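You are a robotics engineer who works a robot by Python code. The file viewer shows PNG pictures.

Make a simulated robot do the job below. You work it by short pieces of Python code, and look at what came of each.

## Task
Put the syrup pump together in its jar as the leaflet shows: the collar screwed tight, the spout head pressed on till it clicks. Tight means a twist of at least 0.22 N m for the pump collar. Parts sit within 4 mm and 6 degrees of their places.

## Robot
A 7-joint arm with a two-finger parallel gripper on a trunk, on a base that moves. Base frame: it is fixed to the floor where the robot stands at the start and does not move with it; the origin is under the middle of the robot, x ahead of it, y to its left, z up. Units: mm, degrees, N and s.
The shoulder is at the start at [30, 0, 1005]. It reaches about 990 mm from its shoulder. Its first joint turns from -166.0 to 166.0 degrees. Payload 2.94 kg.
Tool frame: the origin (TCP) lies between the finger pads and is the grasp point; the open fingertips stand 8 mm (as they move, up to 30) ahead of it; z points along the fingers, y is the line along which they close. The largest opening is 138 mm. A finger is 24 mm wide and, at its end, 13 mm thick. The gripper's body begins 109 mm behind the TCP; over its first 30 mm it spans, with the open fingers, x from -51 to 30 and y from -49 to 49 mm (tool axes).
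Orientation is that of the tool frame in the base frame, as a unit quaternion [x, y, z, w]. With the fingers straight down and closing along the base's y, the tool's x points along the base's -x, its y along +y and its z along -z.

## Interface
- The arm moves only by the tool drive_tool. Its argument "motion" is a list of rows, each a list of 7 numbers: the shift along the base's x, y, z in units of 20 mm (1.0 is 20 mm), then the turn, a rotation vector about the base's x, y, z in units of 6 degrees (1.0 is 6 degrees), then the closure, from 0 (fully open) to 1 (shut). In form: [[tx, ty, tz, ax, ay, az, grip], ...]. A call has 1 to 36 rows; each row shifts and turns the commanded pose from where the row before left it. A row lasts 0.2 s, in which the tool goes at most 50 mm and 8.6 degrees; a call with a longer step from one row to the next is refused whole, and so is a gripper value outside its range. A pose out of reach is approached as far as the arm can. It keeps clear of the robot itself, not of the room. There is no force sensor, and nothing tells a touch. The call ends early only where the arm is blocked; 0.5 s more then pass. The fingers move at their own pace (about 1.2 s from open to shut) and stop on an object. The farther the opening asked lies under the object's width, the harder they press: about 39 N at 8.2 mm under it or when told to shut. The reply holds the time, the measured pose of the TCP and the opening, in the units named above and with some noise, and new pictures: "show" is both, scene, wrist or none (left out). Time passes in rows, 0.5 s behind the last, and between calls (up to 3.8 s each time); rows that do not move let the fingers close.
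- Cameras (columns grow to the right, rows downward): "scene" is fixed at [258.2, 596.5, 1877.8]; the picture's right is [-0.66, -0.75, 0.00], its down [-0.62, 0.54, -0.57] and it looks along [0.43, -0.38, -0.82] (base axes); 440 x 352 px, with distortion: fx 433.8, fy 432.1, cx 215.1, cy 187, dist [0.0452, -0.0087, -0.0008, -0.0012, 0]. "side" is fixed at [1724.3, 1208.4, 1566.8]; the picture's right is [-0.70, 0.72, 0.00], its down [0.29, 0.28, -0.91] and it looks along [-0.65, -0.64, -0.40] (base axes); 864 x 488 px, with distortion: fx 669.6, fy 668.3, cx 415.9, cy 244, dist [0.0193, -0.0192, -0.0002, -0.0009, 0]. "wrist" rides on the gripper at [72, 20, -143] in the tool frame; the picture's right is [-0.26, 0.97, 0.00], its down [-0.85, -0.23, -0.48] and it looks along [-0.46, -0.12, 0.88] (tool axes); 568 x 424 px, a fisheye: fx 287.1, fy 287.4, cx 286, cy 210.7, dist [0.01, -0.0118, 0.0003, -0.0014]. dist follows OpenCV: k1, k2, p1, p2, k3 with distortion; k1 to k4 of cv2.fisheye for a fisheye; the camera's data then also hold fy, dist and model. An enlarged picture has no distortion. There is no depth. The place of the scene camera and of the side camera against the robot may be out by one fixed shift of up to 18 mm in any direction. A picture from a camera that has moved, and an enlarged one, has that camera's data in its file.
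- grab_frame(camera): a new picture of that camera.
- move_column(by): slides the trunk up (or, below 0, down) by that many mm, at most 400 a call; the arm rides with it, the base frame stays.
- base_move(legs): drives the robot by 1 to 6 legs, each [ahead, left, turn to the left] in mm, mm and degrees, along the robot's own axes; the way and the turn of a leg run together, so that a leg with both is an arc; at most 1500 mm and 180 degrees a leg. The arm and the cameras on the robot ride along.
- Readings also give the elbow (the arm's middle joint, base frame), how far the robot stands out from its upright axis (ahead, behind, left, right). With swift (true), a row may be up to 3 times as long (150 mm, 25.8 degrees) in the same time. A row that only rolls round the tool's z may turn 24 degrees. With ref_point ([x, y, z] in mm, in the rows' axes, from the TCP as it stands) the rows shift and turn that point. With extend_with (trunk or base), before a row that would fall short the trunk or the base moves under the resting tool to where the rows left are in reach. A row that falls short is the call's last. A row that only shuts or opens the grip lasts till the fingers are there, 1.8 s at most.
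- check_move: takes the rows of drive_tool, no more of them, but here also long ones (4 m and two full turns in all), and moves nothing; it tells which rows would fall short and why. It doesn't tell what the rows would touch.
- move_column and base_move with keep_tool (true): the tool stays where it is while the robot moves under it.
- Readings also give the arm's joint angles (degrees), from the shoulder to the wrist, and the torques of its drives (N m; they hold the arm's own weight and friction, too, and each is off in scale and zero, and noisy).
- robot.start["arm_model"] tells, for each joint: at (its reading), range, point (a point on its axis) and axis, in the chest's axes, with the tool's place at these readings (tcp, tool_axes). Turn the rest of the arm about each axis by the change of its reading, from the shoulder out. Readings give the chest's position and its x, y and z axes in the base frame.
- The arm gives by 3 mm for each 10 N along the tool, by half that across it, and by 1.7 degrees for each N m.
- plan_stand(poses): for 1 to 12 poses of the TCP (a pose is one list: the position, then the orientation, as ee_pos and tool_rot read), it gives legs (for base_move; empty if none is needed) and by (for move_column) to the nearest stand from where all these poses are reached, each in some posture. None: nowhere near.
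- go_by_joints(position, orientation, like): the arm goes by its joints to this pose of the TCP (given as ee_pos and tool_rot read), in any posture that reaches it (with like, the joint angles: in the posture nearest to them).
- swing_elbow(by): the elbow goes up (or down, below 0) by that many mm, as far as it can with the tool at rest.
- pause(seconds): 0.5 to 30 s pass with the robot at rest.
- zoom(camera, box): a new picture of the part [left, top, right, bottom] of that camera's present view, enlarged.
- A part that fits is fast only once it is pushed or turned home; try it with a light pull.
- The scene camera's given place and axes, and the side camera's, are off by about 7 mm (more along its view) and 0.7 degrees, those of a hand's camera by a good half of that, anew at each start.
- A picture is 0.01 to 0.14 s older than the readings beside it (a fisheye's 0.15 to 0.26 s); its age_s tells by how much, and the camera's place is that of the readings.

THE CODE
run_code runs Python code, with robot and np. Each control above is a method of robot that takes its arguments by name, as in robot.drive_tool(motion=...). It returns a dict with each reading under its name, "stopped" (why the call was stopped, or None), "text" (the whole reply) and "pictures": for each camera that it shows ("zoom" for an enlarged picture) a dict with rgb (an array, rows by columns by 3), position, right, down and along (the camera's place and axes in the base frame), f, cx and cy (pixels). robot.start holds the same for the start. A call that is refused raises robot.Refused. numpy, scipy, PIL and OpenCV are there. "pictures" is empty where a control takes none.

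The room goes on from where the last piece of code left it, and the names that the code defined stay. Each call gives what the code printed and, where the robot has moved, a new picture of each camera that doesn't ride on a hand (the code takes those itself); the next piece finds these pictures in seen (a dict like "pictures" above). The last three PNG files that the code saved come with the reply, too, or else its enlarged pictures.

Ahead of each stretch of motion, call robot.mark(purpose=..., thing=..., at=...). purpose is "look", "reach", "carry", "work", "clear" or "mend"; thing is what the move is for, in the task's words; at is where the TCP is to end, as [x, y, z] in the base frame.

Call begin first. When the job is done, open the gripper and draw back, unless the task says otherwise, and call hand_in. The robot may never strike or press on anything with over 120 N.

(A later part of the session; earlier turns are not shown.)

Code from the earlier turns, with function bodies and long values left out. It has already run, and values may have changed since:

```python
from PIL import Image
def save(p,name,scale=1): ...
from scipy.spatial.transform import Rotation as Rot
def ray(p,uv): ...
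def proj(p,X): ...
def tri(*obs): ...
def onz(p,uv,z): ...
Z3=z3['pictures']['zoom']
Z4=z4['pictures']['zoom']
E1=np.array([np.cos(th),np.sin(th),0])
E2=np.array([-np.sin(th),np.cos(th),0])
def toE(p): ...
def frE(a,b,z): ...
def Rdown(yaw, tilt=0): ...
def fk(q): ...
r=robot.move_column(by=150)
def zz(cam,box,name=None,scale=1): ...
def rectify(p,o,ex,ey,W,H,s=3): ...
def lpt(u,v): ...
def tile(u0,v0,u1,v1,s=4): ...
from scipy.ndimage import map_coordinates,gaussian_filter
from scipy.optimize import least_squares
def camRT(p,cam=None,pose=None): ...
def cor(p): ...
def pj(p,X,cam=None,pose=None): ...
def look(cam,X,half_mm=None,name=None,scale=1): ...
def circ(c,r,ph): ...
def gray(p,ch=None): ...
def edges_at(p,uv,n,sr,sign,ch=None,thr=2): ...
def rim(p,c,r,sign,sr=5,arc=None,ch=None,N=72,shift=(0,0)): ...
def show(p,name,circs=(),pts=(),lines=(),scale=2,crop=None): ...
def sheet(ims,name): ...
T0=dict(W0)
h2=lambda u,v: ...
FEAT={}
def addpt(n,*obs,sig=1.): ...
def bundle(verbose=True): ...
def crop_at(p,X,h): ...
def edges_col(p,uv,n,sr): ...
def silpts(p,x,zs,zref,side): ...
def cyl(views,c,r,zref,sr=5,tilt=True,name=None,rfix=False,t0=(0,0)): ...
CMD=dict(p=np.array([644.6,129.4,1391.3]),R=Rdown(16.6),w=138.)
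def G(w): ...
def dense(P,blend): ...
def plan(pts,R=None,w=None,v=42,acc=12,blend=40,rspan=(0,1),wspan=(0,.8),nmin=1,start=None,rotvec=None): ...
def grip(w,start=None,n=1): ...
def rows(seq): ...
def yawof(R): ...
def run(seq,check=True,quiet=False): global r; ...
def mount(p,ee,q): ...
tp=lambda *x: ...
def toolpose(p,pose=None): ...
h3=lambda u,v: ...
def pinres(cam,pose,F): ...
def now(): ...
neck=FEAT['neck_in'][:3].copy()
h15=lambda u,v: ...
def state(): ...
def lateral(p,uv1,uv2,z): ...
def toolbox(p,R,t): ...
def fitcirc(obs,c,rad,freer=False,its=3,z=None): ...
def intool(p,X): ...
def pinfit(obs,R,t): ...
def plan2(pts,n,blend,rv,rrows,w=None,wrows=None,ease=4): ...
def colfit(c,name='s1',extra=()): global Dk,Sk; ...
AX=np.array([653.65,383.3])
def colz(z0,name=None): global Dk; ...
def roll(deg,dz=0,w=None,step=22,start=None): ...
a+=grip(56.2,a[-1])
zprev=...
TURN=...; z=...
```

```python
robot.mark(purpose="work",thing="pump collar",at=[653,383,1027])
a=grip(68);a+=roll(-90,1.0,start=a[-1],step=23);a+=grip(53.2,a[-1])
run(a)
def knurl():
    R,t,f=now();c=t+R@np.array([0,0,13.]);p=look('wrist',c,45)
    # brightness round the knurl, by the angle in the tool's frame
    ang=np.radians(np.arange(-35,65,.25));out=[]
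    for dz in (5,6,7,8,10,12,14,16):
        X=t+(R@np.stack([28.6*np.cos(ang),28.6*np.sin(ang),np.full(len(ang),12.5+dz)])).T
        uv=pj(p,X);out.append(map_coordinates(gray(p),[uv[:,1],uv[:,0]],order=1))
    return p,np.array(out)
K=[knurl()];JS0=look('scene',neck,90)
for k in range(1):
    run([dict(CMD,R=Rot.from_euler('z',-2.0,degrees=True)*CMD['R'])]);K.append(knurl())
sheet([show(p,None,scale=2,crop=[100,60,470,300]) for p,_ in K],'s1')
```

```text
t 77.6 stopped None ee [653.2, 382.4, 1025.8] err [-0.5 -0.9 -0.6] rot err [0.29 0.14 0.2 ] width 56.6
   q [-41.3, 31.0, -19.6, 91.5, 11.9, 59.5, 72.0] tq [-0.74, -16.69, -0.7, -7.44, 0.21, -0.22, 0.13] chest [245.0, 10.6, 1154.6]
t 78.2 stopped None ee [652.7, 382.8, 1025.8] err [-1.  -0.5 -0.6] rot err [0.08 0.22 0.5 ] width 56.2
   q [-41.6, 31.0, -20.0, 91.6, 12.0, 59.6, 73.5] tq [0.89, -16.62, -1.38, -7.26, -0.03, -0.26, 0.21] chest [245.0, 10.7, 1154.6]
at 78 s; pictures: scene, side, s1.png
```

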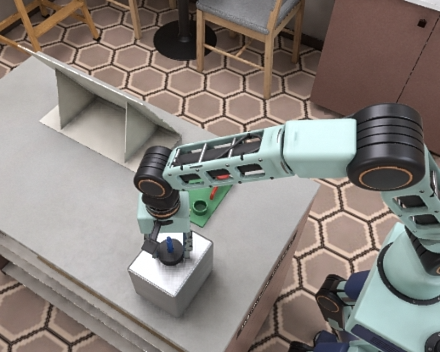

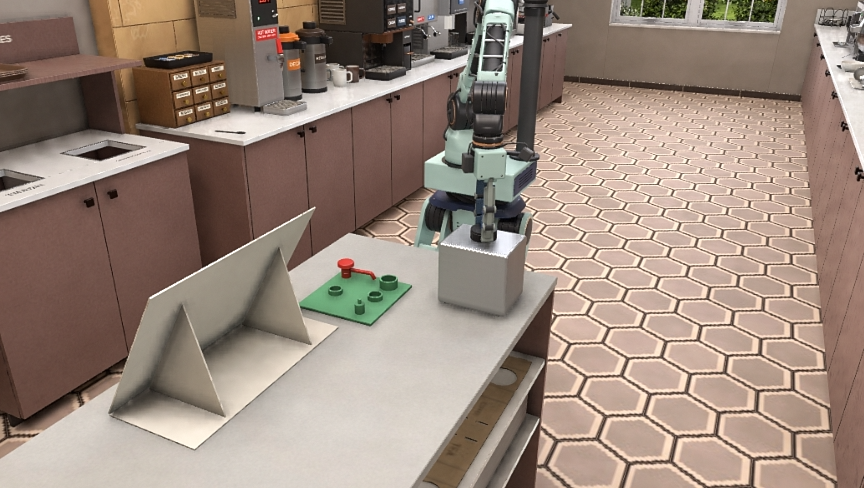

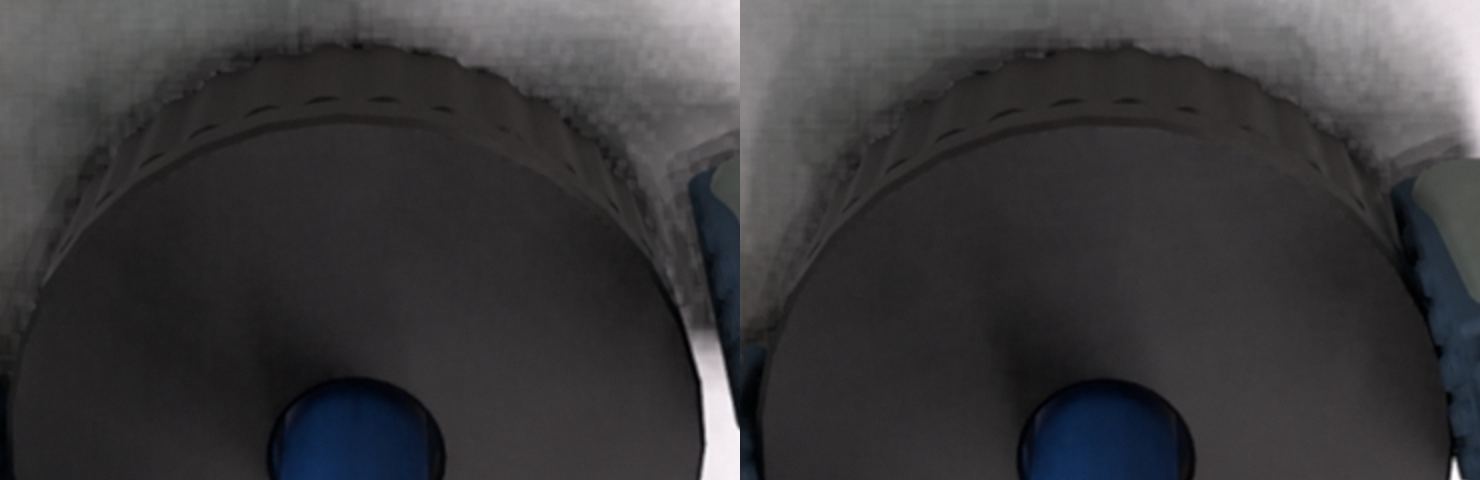

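```python
robot.mark(purpose="work",thing="pump collar",at=[653,383,1026])
for k in range(4):
    run([dict(CMD,R=Rot.from_euler('z',-4.0,degrees=True)*CMD['R'])]);K.append(knurl())
    if r['joint torques'][6]>0.40: break
ims=[show(p,None,scale=3,crop=[160,70,420,150]) for p,_ in K[1:]]
s_=Image.new('RGB',(ims[0].width,sum(i.height for i in ims)))
for i,im in enumerate(ims): s_.paste(im,(0,i*im.height))
s_.save('s1.png')
print([(p['cx'],p['cy'],p['f']) for p,_ in K])
```

```text
t 78.8 stopped None ee [654.0, 382.0, 1026.2] err [ 0.3 -1.3 -0.2] rot err [-0.06  0.15  0.84] width 56.7
   q [-42.1, 31.3, -20.8, 91.3, 12.4, 59.8, 76.9] tq [-0.69, -16.69, -0.55, -7.86, 0.78, -0.44, 0.58] chest [245.1, 10.5, 1154.6]
[(291.7, 337.8, 1028.1), (291.7, 337.8, 1028.1), (291.7, 337.8, 1028.1)]
at 79 s; pictures: scene, side, s1.png
```

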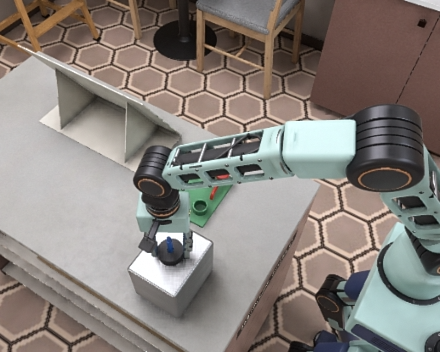

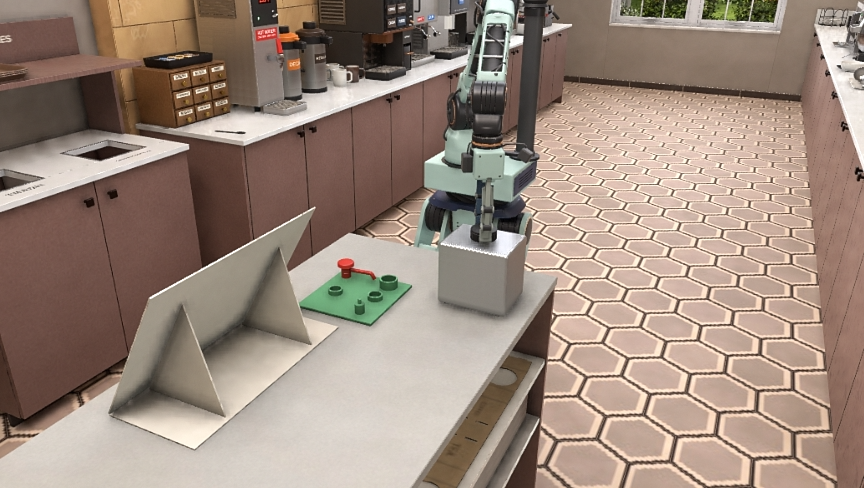

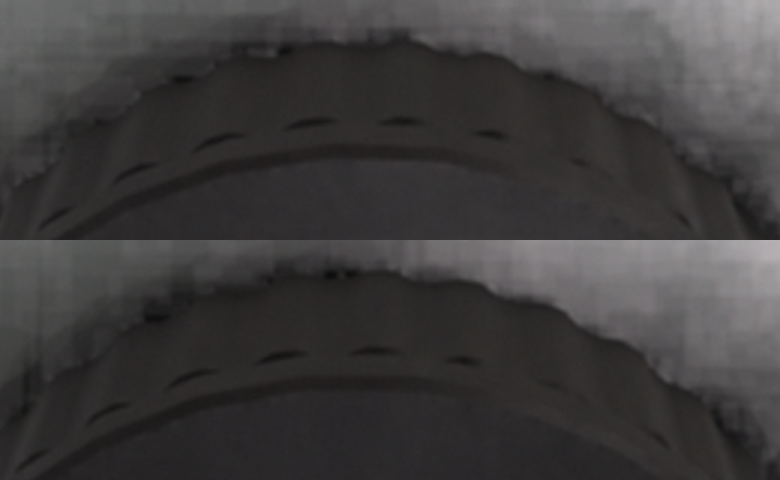

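```python
Sj2=look('scene',neck,110);Dj2=look('side',neck-[0,0,60],120)
def line_fit(p,A,B,sr=6,N=40):
    X=np.linspace(A,B,N);uv=pj(p,X);t_=uv[-1]-uv[0];n=np.array([t_[1],-t_[0]])/np.linalg.norm(t_)
    e,ok=edges_col(p,uv,np.tile(n,(N,1)),sr);P=np.array([onz(cor(p),q,A[2]) for q in e[ok]])
    c=np.polyfit(P@E2,P@E1,1) if abs((B-A)@E2)>abs((B-A)@E1) else np.polyfit(P@E1,P@E2,1)
    return e[ok],c
# the jar's top corners, now and at the start
for p in (Z3,Z4): pass
cor4=[tri((cor(Z3),a),(cor(Z4),b))[0] for a,b in(((200,25),(242,147)),((71,187),(541,208)),((218,277),(624,113)),((340,102),(343,62)))]
print([toE(c) for c in cor4])
d1=(cor4[0]-cor4[1])+(cor4[3]-cor4[2]);d2=(cor4[0]-cor4[3])+(cor4[1]-cor4[2])
print('jar front heading',np.degrees(np.arctan2(d1[1],d1[0])),np.degrees(np.arctan2(d2[1],d2[0]))-90)
show(Sj2,'s1',lines=[cor4+[cor4[0]]],scale=2)
# the spout
head=FEAT['head_top'][:3].copy()
Sa2=look('scene',head+E2*30-[0,0,15]);Da2=look('side',head+E2*30-[0,0,15])
hd=cyl([(Sa2,881,886),(Da2,881,886)],head,19.8,889,tilt=False);hd2=cyl([(Da2,853,862),(T0,853,860)],head,11.65,889,tilt=False)
save(Sa2,'s2.png',2);save(Da2,'s3.png',2)
```

```text
[array([797.6, 102.2, 987.1]), array([797.2, 256.5, 987.3]), array([673.8, 255.8, 989. ]), array([674.6, 102.2, 988.3])]
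jar front heading -73.08332228508463 -73.10923607204671
cyl xy [804.34  91.53] E [ 796.7 -143.5  889. ] r 19.82 lean [-0. -0.] rms 0.03
cyl xy [804.41  91.5 ] E [ 796.8 -143.5  889. ] r 11.63 lean [ 0. -0.] rms 0.06
at 79 s; pictures: s1.png, s2.png, s3.png
```

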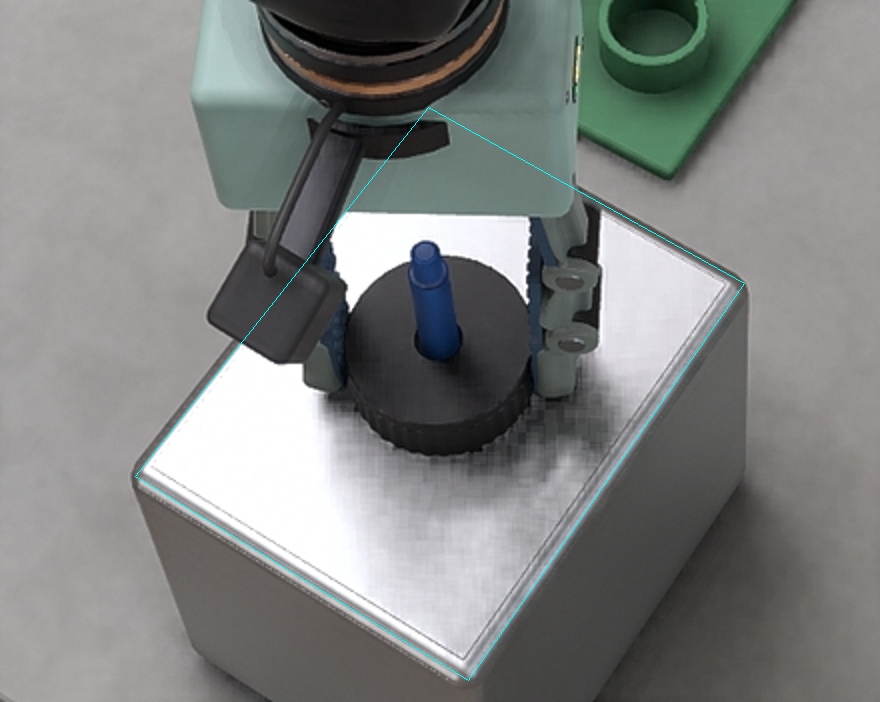

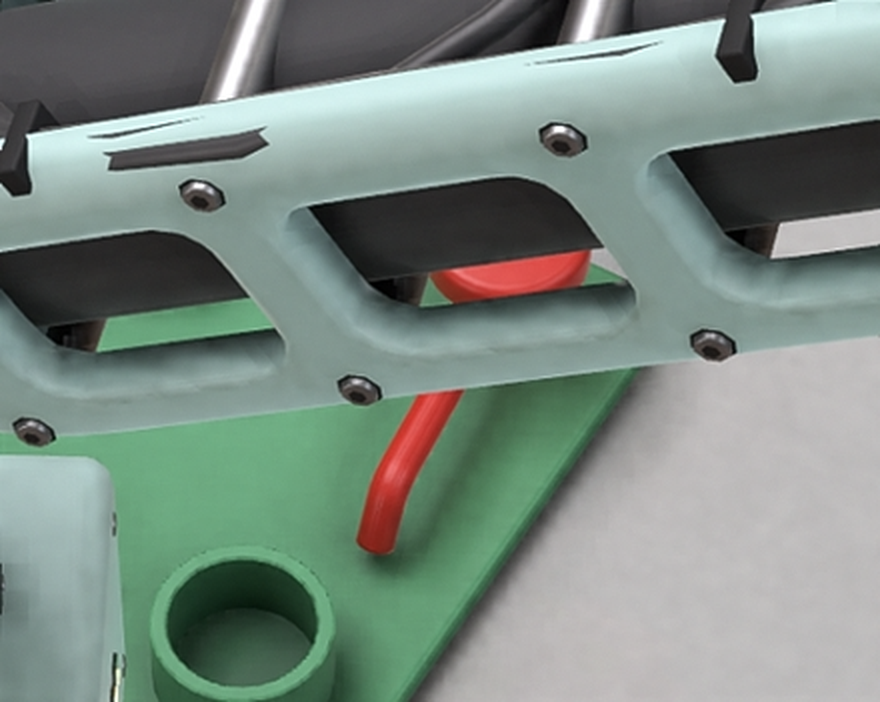

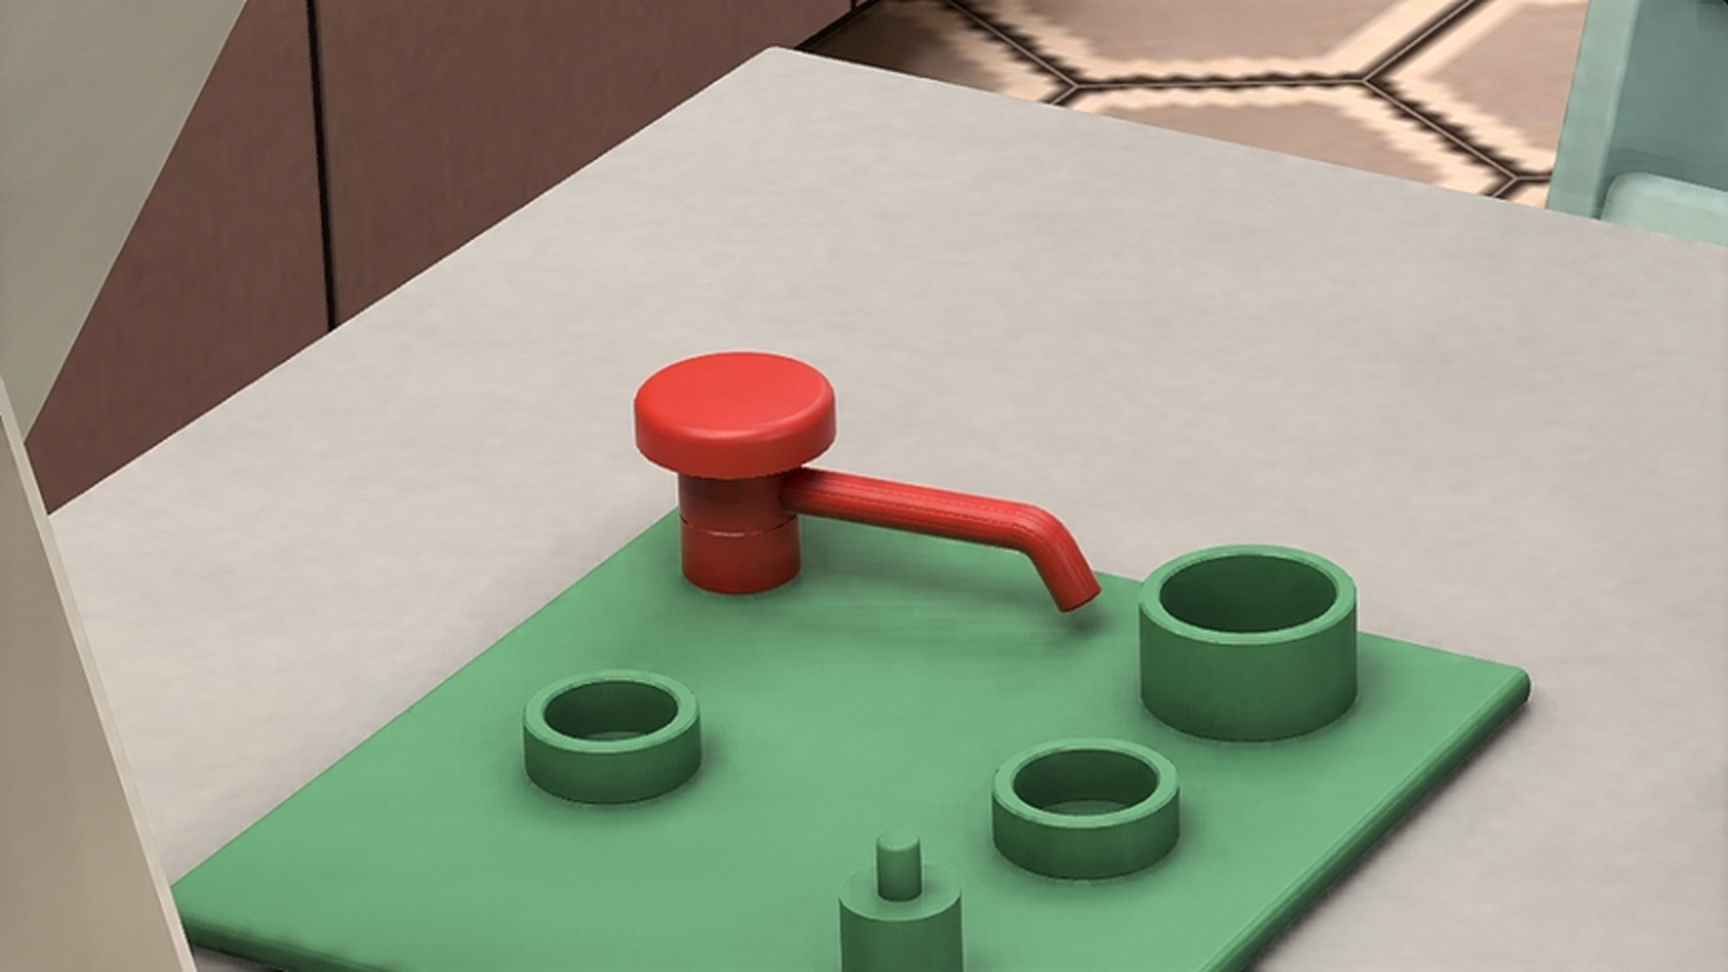

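```python
tip,e=tri((cor(Sa2),h2(376,546)),(cor(Da2),h2(1081,601)));head=np.array([804.4,91.5,889.3]);hs=np.degrees(np.arctan2(tip[1]-head[1],tip[0]-head[0]));print(tip,e,hs,np.linalg.norm((tip-head)[:2]))
print('yaw now',yawof(CMD['R']))
robot.mark(purpose="clear",thing="pump collar",at=[654,383,1115])
a=grip(68)
run(a,quiet=True)
robot.mark(purpose="reach",thing="spout head",at=[804,92,902])
OFF=np.array([0.6,-0.2,0.6]);g=np.array([head[0],head[1],889.3+29.3-17])-OFF;p0=CMD['p'].copy()
a=plan([p0+[0,0,100],np.r_[g[:2],1085],g],R=Rdown(hs-180),blend=[25,110],w=58,acc=8,v=42,rspan=(.15,.8),wspan=(.3,.8))
print([toE(s_['p']).tolist() for s_ in a])
run(a+grip(58,a[-1]))
R,t=state()
Wd=look('wrist',head+E2*20,60,'Wd',1.5);Dd=look('side',head,name='Dd',scale=1.5)
Dn=look('side',np.r_[AX,1040]);Sn=look('scene',np.r_[AX,1040])
xs=cyl([(Sn,1030,1055),(Dn,1020,1055)],AX,5.85,1065,sr=5);xs2=cyl([(Sn,1064,1068),(Dn,1061,1067)],xs,4.4,1065,sr=3,tilt=False);colz(1014,'s1')
```

```text
[773.9 159.2 855.3] [0.4, 0.4] 114.25237352992164 74.25321541859314
yaw now -43.40000000000001
[[736.3, 179.3, 1031.8], [736.3, 179.3, 1044.8], [736.3, 179.3, 1065.5], [736.3, 179.3, 1093.8], [738.8, 165.6, 1123.1], [746.1, 126.4, 1119.6], [753.4, 87.2, 1114.6], [760.7, 48.0, 1109.6], [768.0, 8.8, 1104.5], [775.3, -30.4, 1099.5], [782.5, -69.0, 1091.3], [788.9, -103.8, 1072.8], [793.6, -128.9, 1042.3], [795.8, -140.9, 1004.2], [796.2, -143.1, 968.3], [796.2, -143.1, 940.0], [796.2, -143.1, 919.4], [796.2, -143.1, 906.4], [796.2, -143.1, 901.0]]
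t 83.5 stopped None ee [803.9, 92.5, 899.1] err [ 0.1  0.8 -1.9] rot err [0.03 0.25 0.24] width 58.0
   q [-9.6, 45.2, -26.1, 93.5, 25.1, 47.5, 55.1] tq [0.21, -17.64, -1.46, -5.06, 0.05, -0.02, -0.03] chest [245.1, 10.7, 1154.8]
tool [802.87  92.22 899.04] lean/yaw [0.08 0.25 0.07] off [-0.93  0.52 -1.96]
cyl xy [653.21 382.84] E [ 735.7  179.  1065. ] r 5.86 lean [-0.61 -0.44] rms 0.16
cyl xy [653.42 383.07] E [ 735.9  179.1 1065. ] r 4.57 lean [-0.  0.] rms 0.13
collar top z 1013.7
at 84 s; pictures: scene, side, Wd.png, Dd.png, s1.png
```

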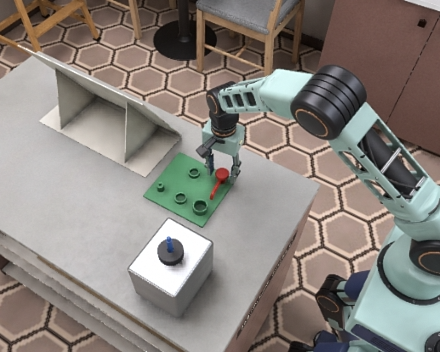

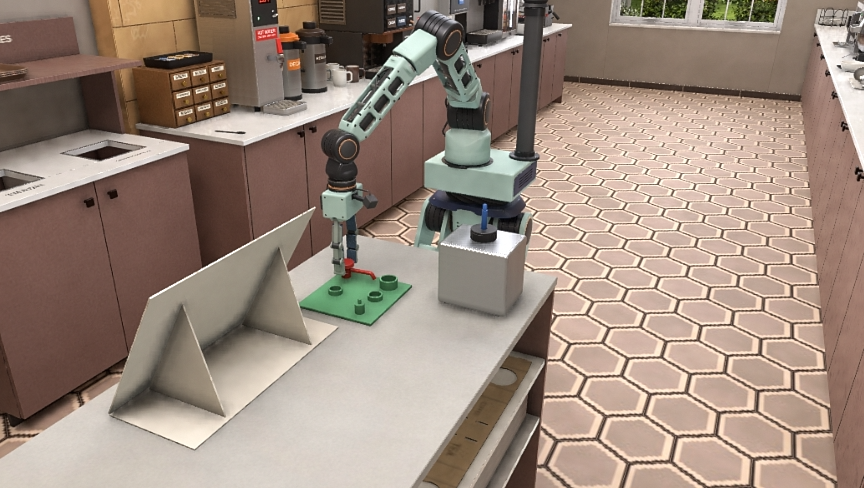

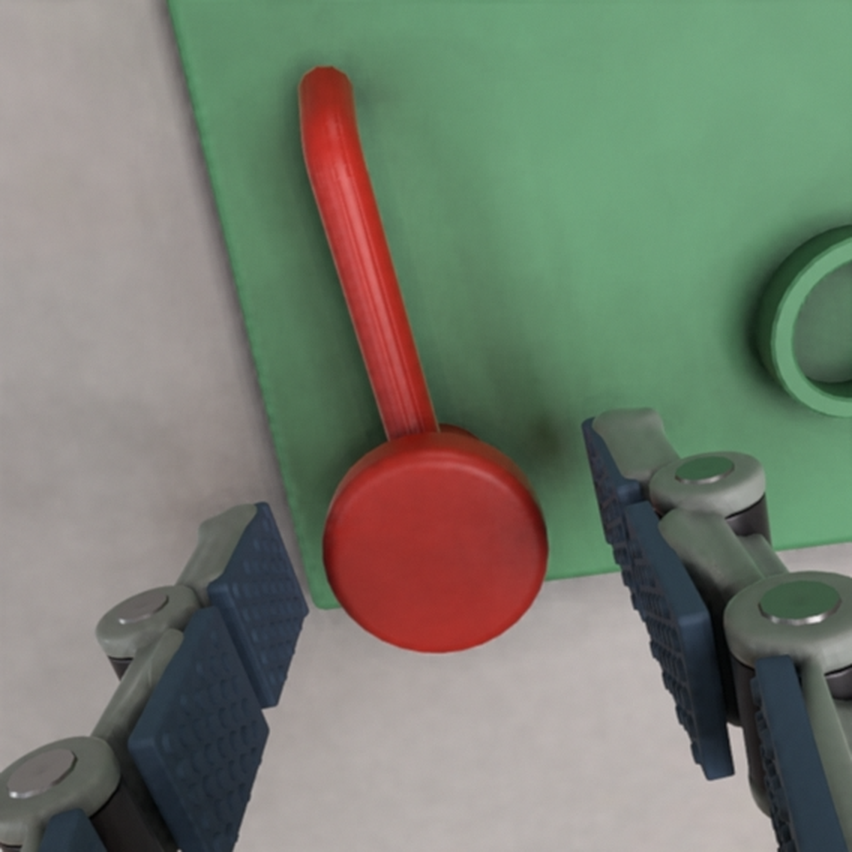

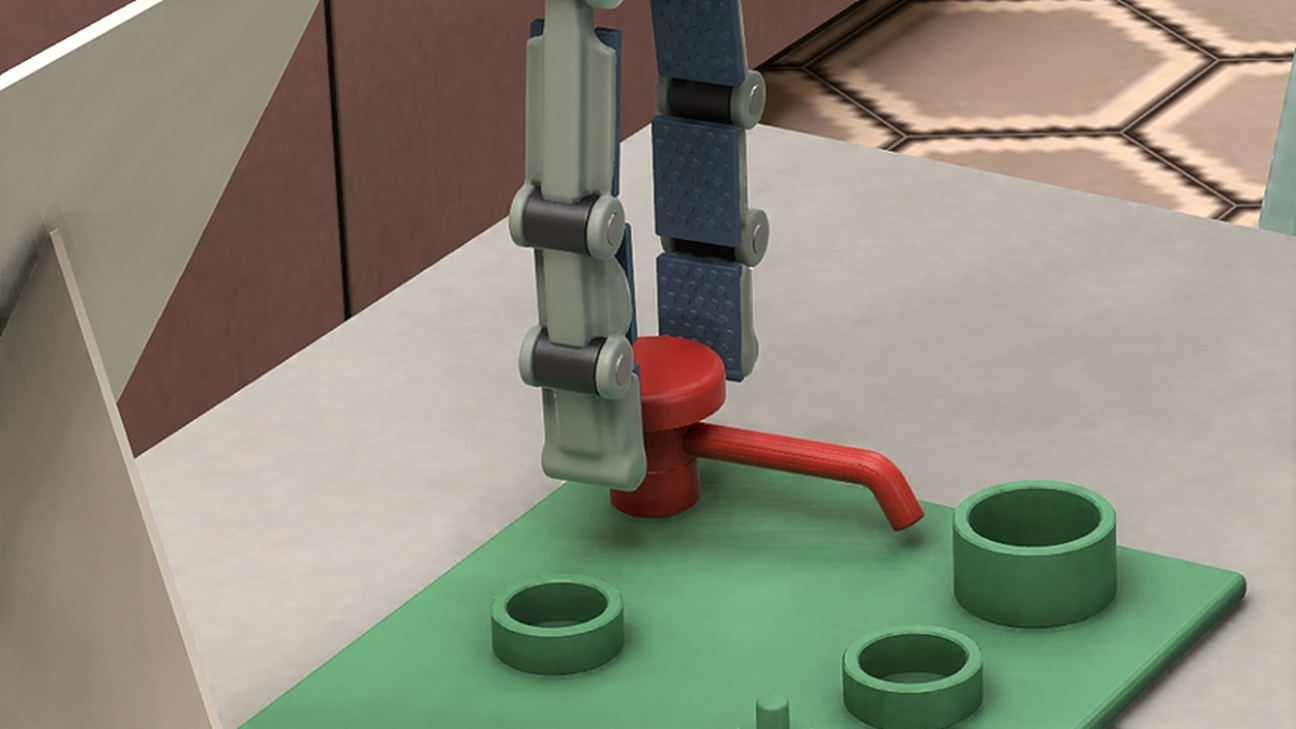

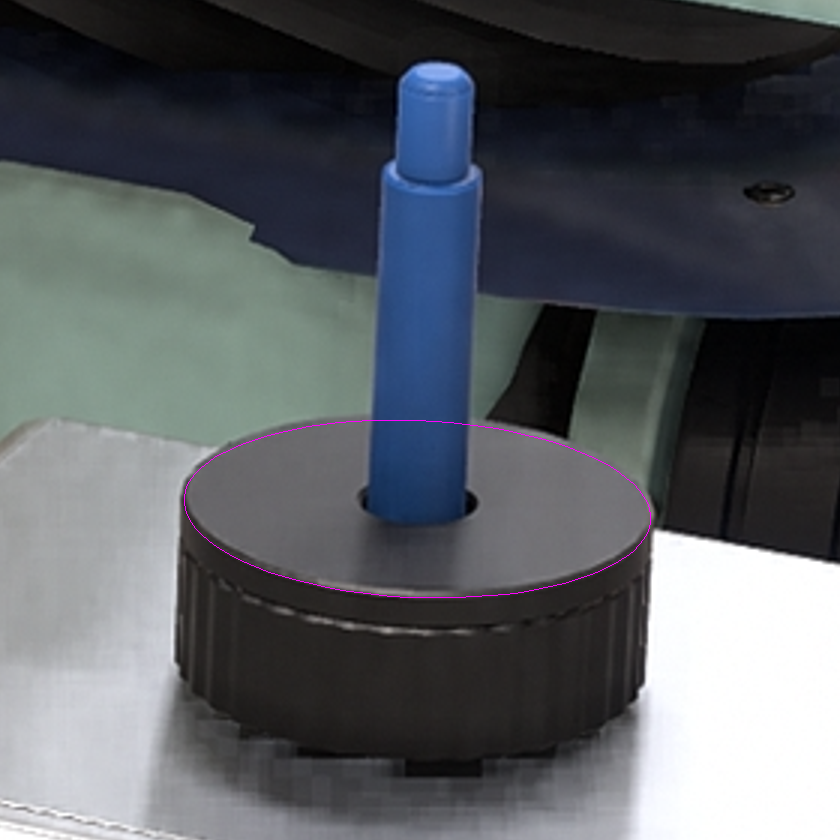

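```python
robot.mark(purpose="reach",thing="spout head",at=[804,92,899])
a=[dict(CMD,p=CMD['p']+[0.7,-0.7,0],w=46)]
run(a+grip(30,a[-1],2))
R,t=state()
Wd=look('wrist',head+E2*20,60,'Wd',1.5);Dd=look('side',head,name='Dd',scale=1.5);Sd=look('scene',head,name='Sd',scale=2)
```

```text
t 85.1 stopped None ee [804.9, 91.6, 900.3] err [ 0.4  0.6 -0.7] rot err [0.03 0.25 0.24] width 39.7
   q [-9.5, 45.2, -26.1, 93.4, 25.0, 47.7, 55.1] tq [-0.06, -18.14, -2.03, -5.11, -0.04, 0.04, 0.03] chest [245.1, 10.7, 1154.8]
tool [804.05  91.33 900.69] lean/yaw [0.05 0.26 0.07] off [-0.45  0.33 -0.31]
at 85 s; pictures: scene, side, Wd.png, Dd.png, Sd.png
```

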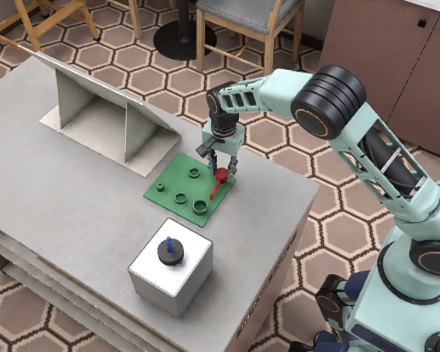

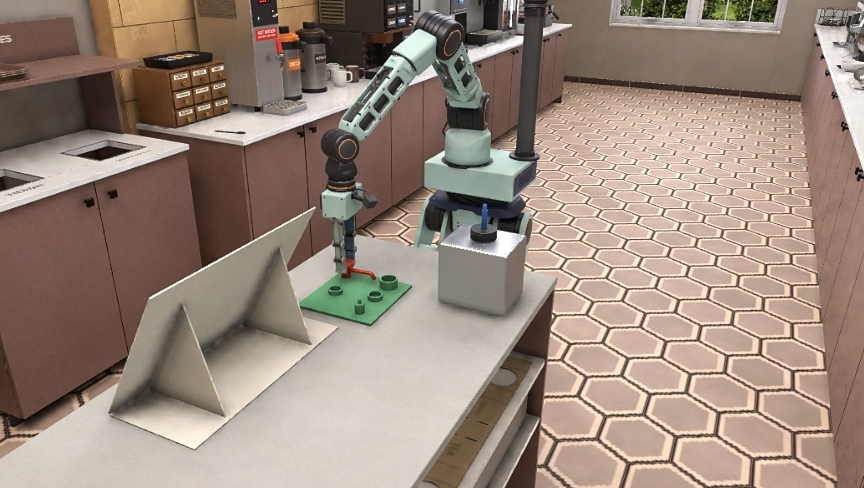

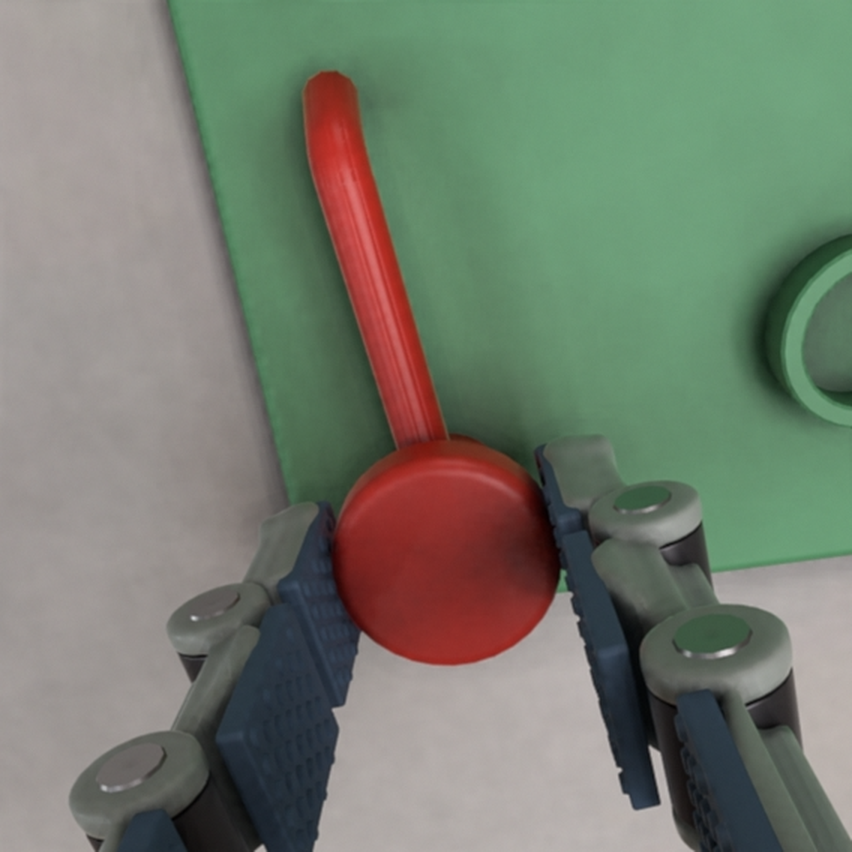

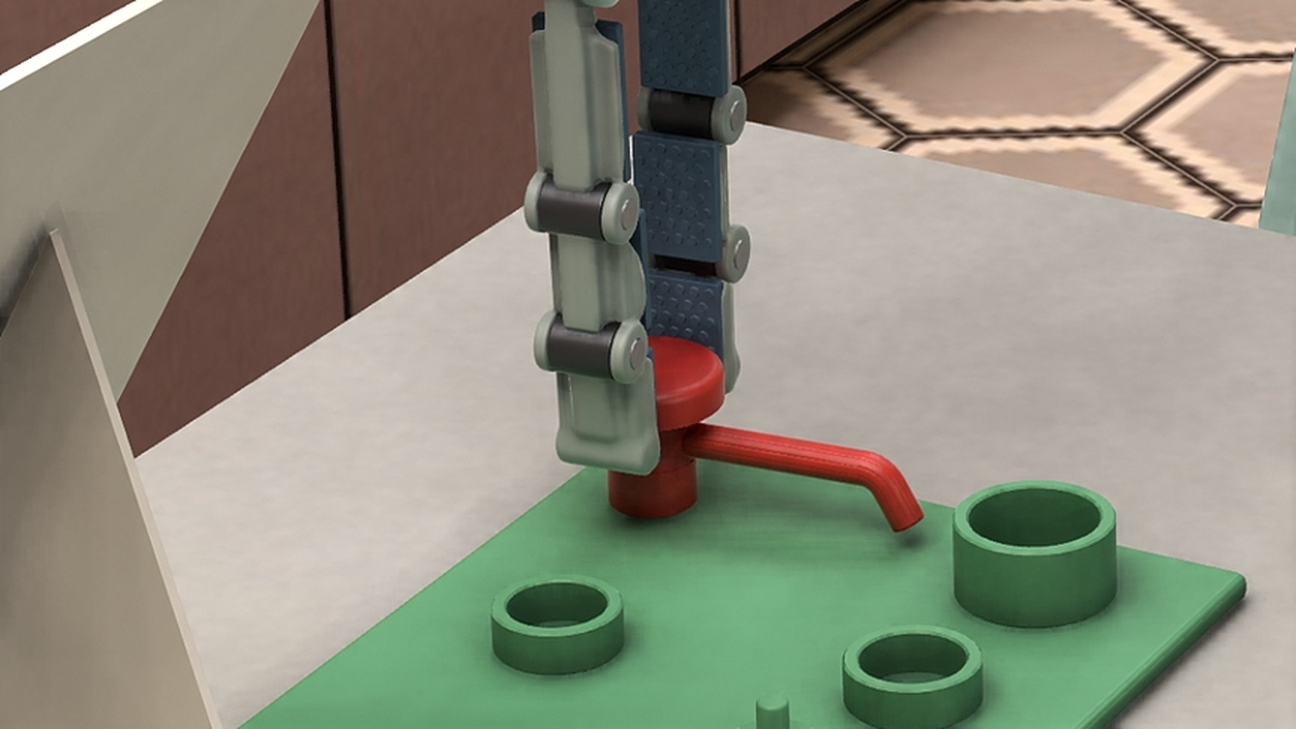

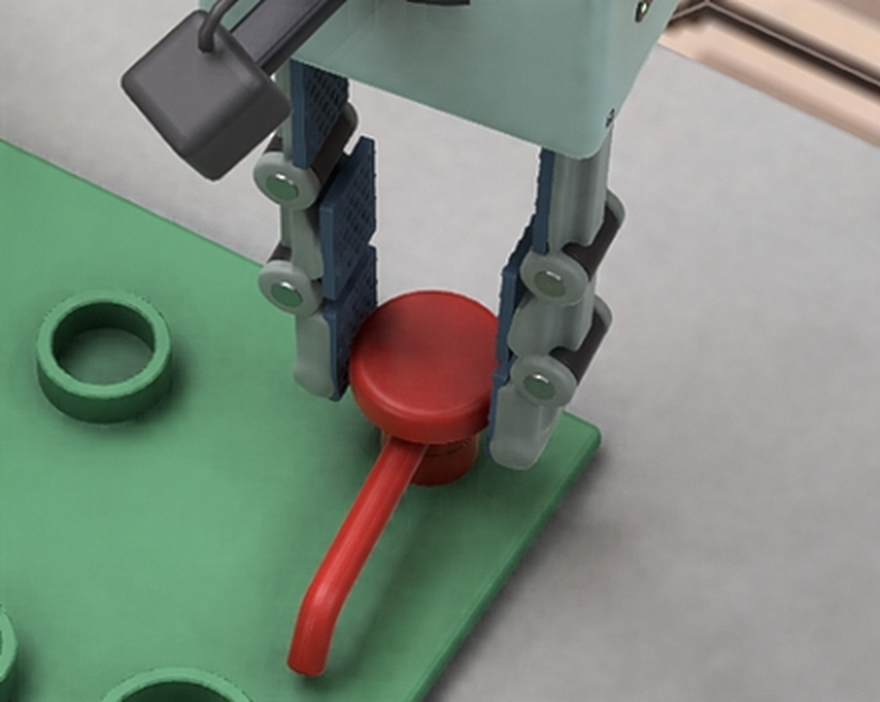

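```python
robot.mark(purpose="carry",thing="spout head",at=[653,383,1125])
HT=R.T@(np.array([804.6,91.4,850.])-t);print(HT)
YH=180-73.1;dy=YH-yawof(CMD['R']);Rn=Rdown(YH)
stem=np.array([653.3,382.9,1070.7]);OFF=np.array([0.0,-0.2,0.2])
g=stem+[0,0,4.5]-Rn.apply(HT)-OFF;p0=CMD['p'].copy()
a=plan2([p0+[0,0,70],frE(775,-30,1110),np.r_[g[:2],1152]-E2*70,np.r_[g[:2],1152],g],27,[45,70,40,18],np.array([0,0,dy]),(2,24),ease=(3,6))
a+=grip(CMD['w'],a[-1])
print([(toE(s_['p']).round().tolist(),round(yawof(s_['R']))) for s_ in a])
run(a)
R,t=state();hb=t+R@HT;print(hb)
Dk=look('side',stem+[0,0,10]);Sk=look('scene',stem+[0,0,10]);Wk=look('wrist',hb+[0,0,30]-E2*20,60)
cs=[(hb,11.65),(hb+[0,0,14],11.65),(hb+[0,0,38],19.8),(stem,3)]
sheet([show(p,None,cs,scale=3,crop=crop_at(p,stem+[0,0,10],140)) for p in (Dk,Sk)],'s1');show(Wk,'s2',cs,scale=2)
```

```text
[-0.29856736  0.71986711 50.68205866]
[([797.0, -144.0, 905.0], -66), ([797.0, -144.0, 917.0], -66), ([797.0, -144.0, 935.0], -62), ([796.0, -141.0, 956.0], -53), ([795.0, -134.0, 976.0], -45), ([793.0, -124.0, 995.0], -37), ([790.0, -111.0, 1011.0], -29), ([788.0, -98.0, 1028.0], -21), ([785.0, -84.0, 1044.0], -12), ([783.0, -71.0, 1060.0], -4), ([780.0, -56.0, 1076.0], 4), ([776.0, -41.0, 1090.0], 12), ([772.0, -24.0, 1102.0], 21), ([768.0, -6.0, 1113.0], 29), ([763.0, 12.0, 1122.0], 37), ([758.0, 32.0, 1129.0], 45), ([752.0, 51.0, 1135.0], 53), ([747.0, 71.0, 1140.0], 62), ([742.0, 91.0, 1146.0], 70), ([739.0, 112.0, 1150.0], 78), ([737.0, 133.0, 1152.0], 86), ([737.0, 152.0, 1152.0], 95), ([737.0, 169.0, 1151.0], 103), ([737.0, 178.0, 1142.0], 107), ([737.0, 179.0, 1134.0], 107), ([737.0, 179.0, 1128.0], 107), ([737.0, 179.0, 1126.0], 107), ([737.0, 179.0, 1126.0], 107)]
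t 91.0 stopped None ee [653.5, 383.1, 1124.8] err [-0.6  0.1 -0.9] rot err [-0.07 -0.09 -0.23] width 39.7
   q [-20.0, 24.8, 9.9, 82.6, -4.5, 72.9, -59.7] tq [-0.07, -16.27, 1.43, -7.37, -0.11, -0.11, 0.08] chest [245.1, 10.7, 1154.8]
tool [ 654.12  385.54 1124.5 ] lean/yaw [-0.08 -0.08 -0.31] off [ 0.04  2.52 -1.19]
[ 653.41699382  385.55241383 1073.81367028]
at 91 s; pictures: scene, side, s1.png, s2.png
```

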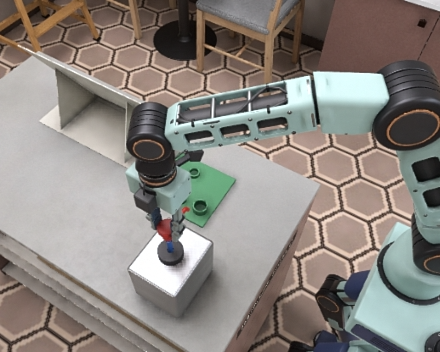

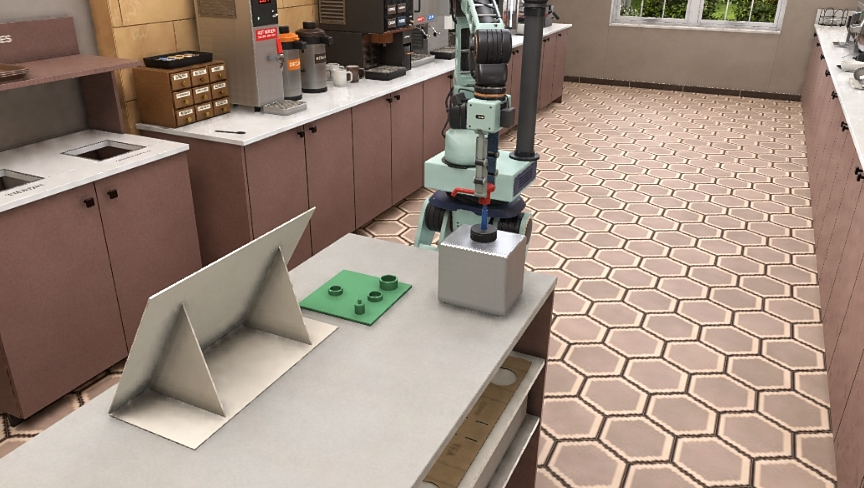

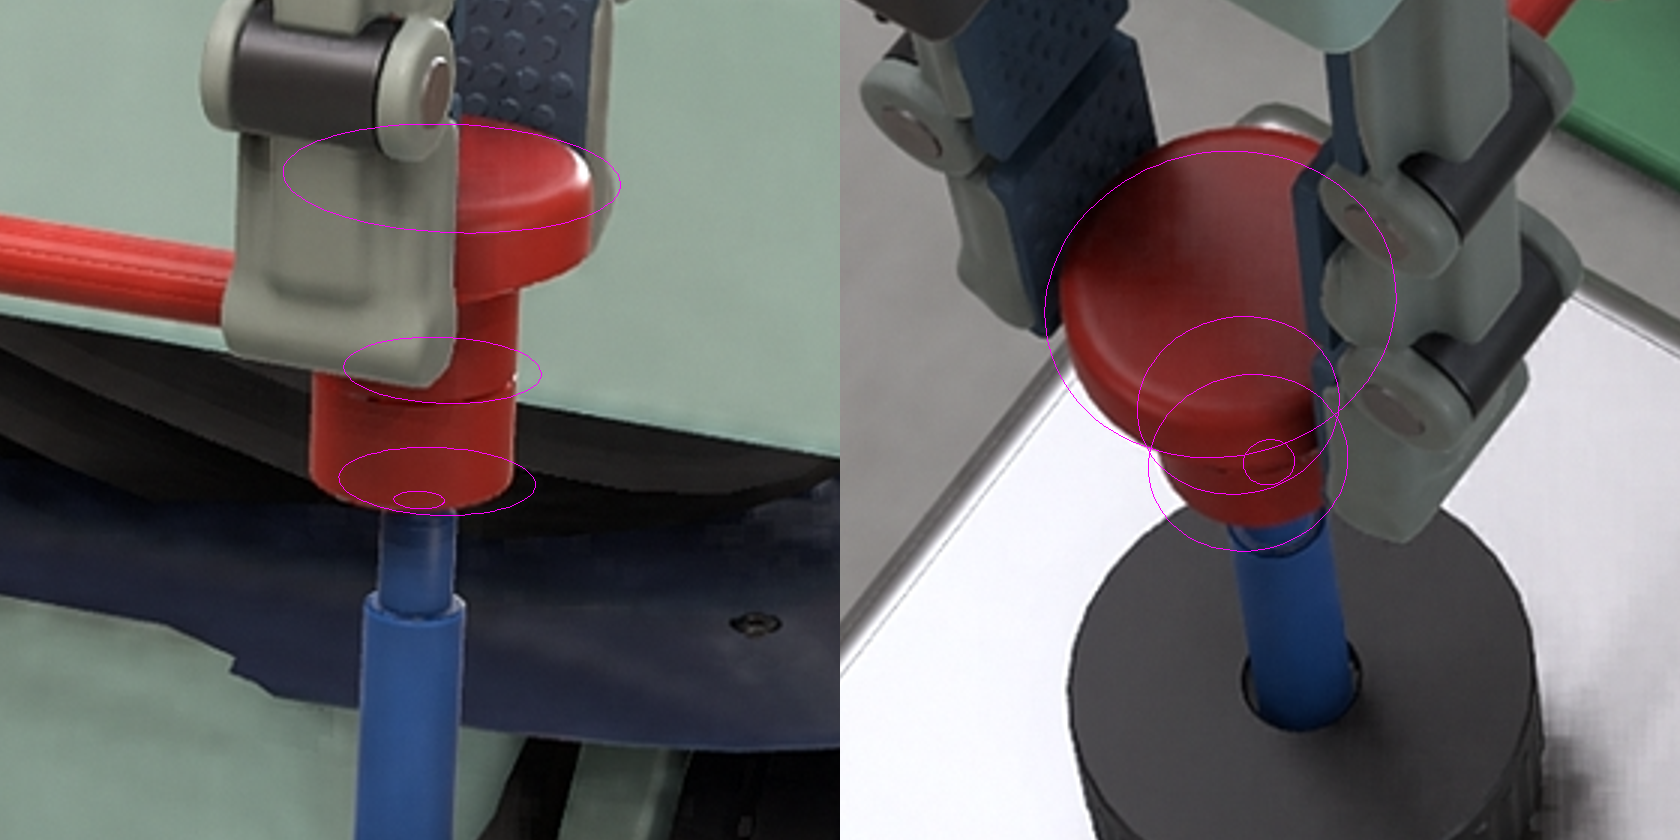

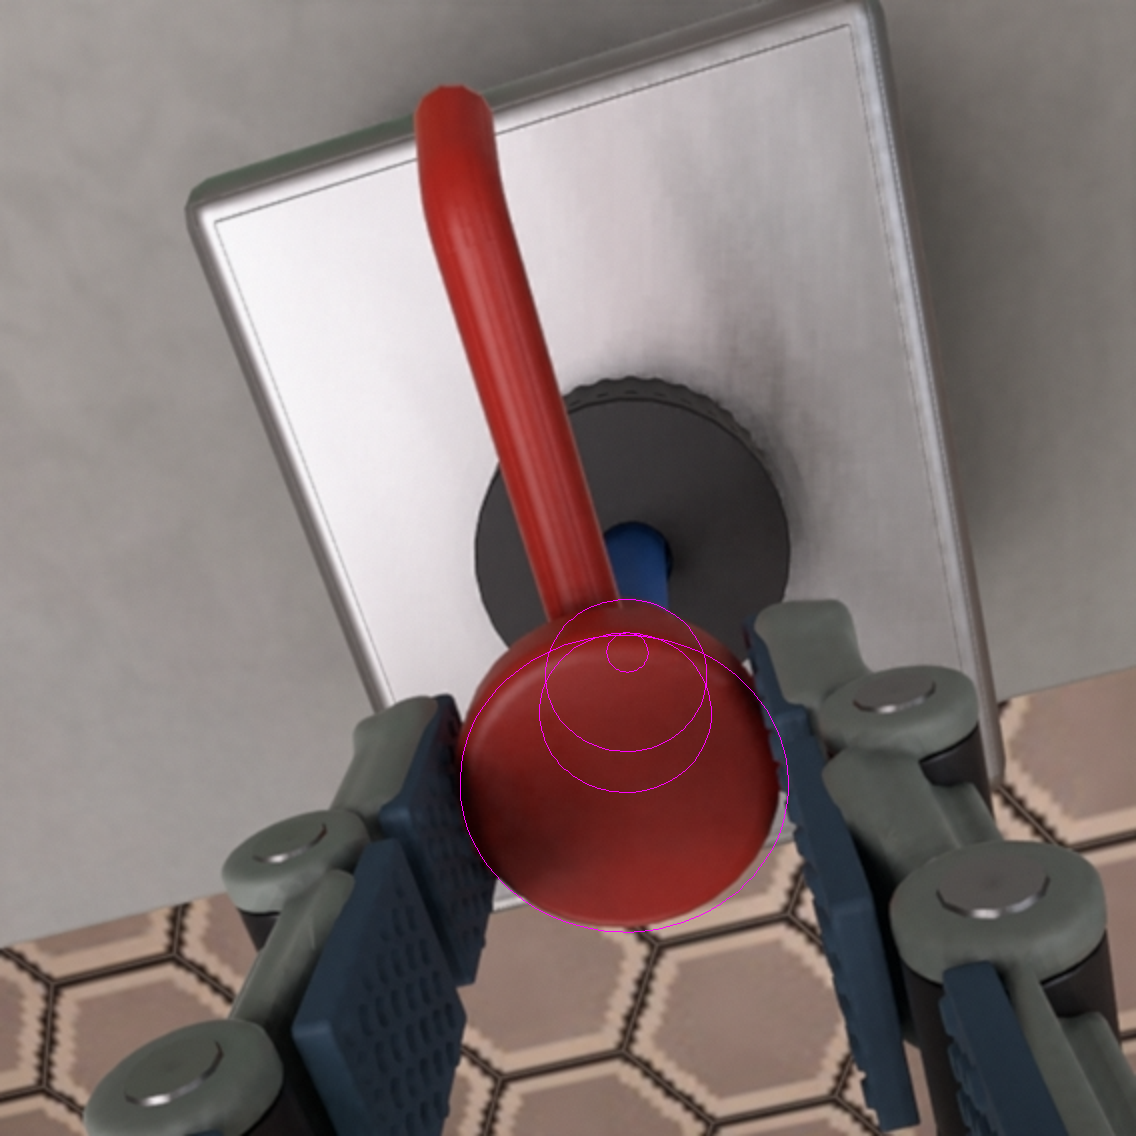

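```python
def headfit(c,Dk,Sk,name='s1'):
    x=np.array(c,float)
    for it in range(3):
        sr=5 if it==0 else 2.5;ob=[]
        for p,z0,z1,rr,sides in ((Dk,2,11,11.65,(1,-1)),(Sk,31,37,19.8,(-1,)),(Sk,1.5,5,11.65,(-1,)),(Dk,31,36,19.8,(1,))):
            for sd in sides:
                zs=np.linspace(z0,z1,15);uv=pj(p,silpts(p,np.r_[x[:2],rr,0,0],zs+x[2],0,sd));t_=uv[-1]-uv[0];n=np.array([t_[1],-t_[0]])/np.linalg.norm(t_)
                e,ok=edges_col(p,uv,np.tile(n,(15,1)),sr);ob.append((p,zs[ok],rr,sd,e[ok],n))
        O=[]
        for p,arc in ((Dk,(-70,70)),(Sk,(-70,30))):
            o=rim(p,x+[0,0,.3],11.5,0,sr,arc,ch=[1,-.5,-.5],N=30);O.append(o)
        def res(y):
            return np.concatenate([(pj(p,silpts(p,np.r_[y[:2],rr,0,0],zs+y[2],0,sd))-e)@n for p,zs,rr,sd,e,n in ob if len(zs)]+[((pj(o['p'],circ(y+[0,0,.3],11.5,o['ph']))-o['e'])*o['n']).sum(1) for o in O if len(o['ph'])])
        s=least_squares(res,x,loss='soft_l1',f_scale=.3);x=s.x
    print('head bottom',x.round(2),toE(x),'rms',np.sqrt(np.median(s.fun**2)).round(2))
    sheet([show(p,None,[(x,11.65),(x+[0,0,30],19.8)],[o[4] for o in ob if o[0] is p]+[o['e'] for o in O if o['p'] is p],scale=4,crop=crop_at(p,x+[0,0,8],100)) for p in (Dk,Sk)],name)
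    return x
hb=headfit([653.4,382.3,1074.5],Dk,Sk)
xs=cyl([(Sk,1022,1045),(Dk,1020,1055)],AX,5.85,1065,sr=4);xs2=cyl([(Dk,1060,1066)],xs,4.4,1065,sr=3,tilt=False)
# heading of the spout, from the wrist picture, against the jar's front edge
pw=cor(Wk);s1=onz(pw,h2(583,612),hb[2]+24);s2=onz(pw,h2(468,220),hb[2]+22)
j1=onz(pw,h2(216,222),990.7);j2=onz(pw,h2(850,25),990.7)
print('spout',np.degrees(np.arctan2(*(s2-s1)[1::-1])),'jar normal',np.degrees(np.arctan2(*(j2-j1)[1::-1]))+90)
```

```text
head bottom [ 654.84  382.57 1073.6 ] [ 737.2  178.3 1073.6] rms 0.5
cyl xy [653.32 383.01] E [ 735.8  179.1 1065. ] r 5.89 lean [-0.36 -0.07] rms 0.13
cyl xy [653.36 382.96] E [ 735.8  179.1 1065. ] r 4.65 lean [ 0. -0.] rms 0.09
spout -73.22877618136965 jar normal -73.17636632655206
at 91 s; pictures: s1.png
```

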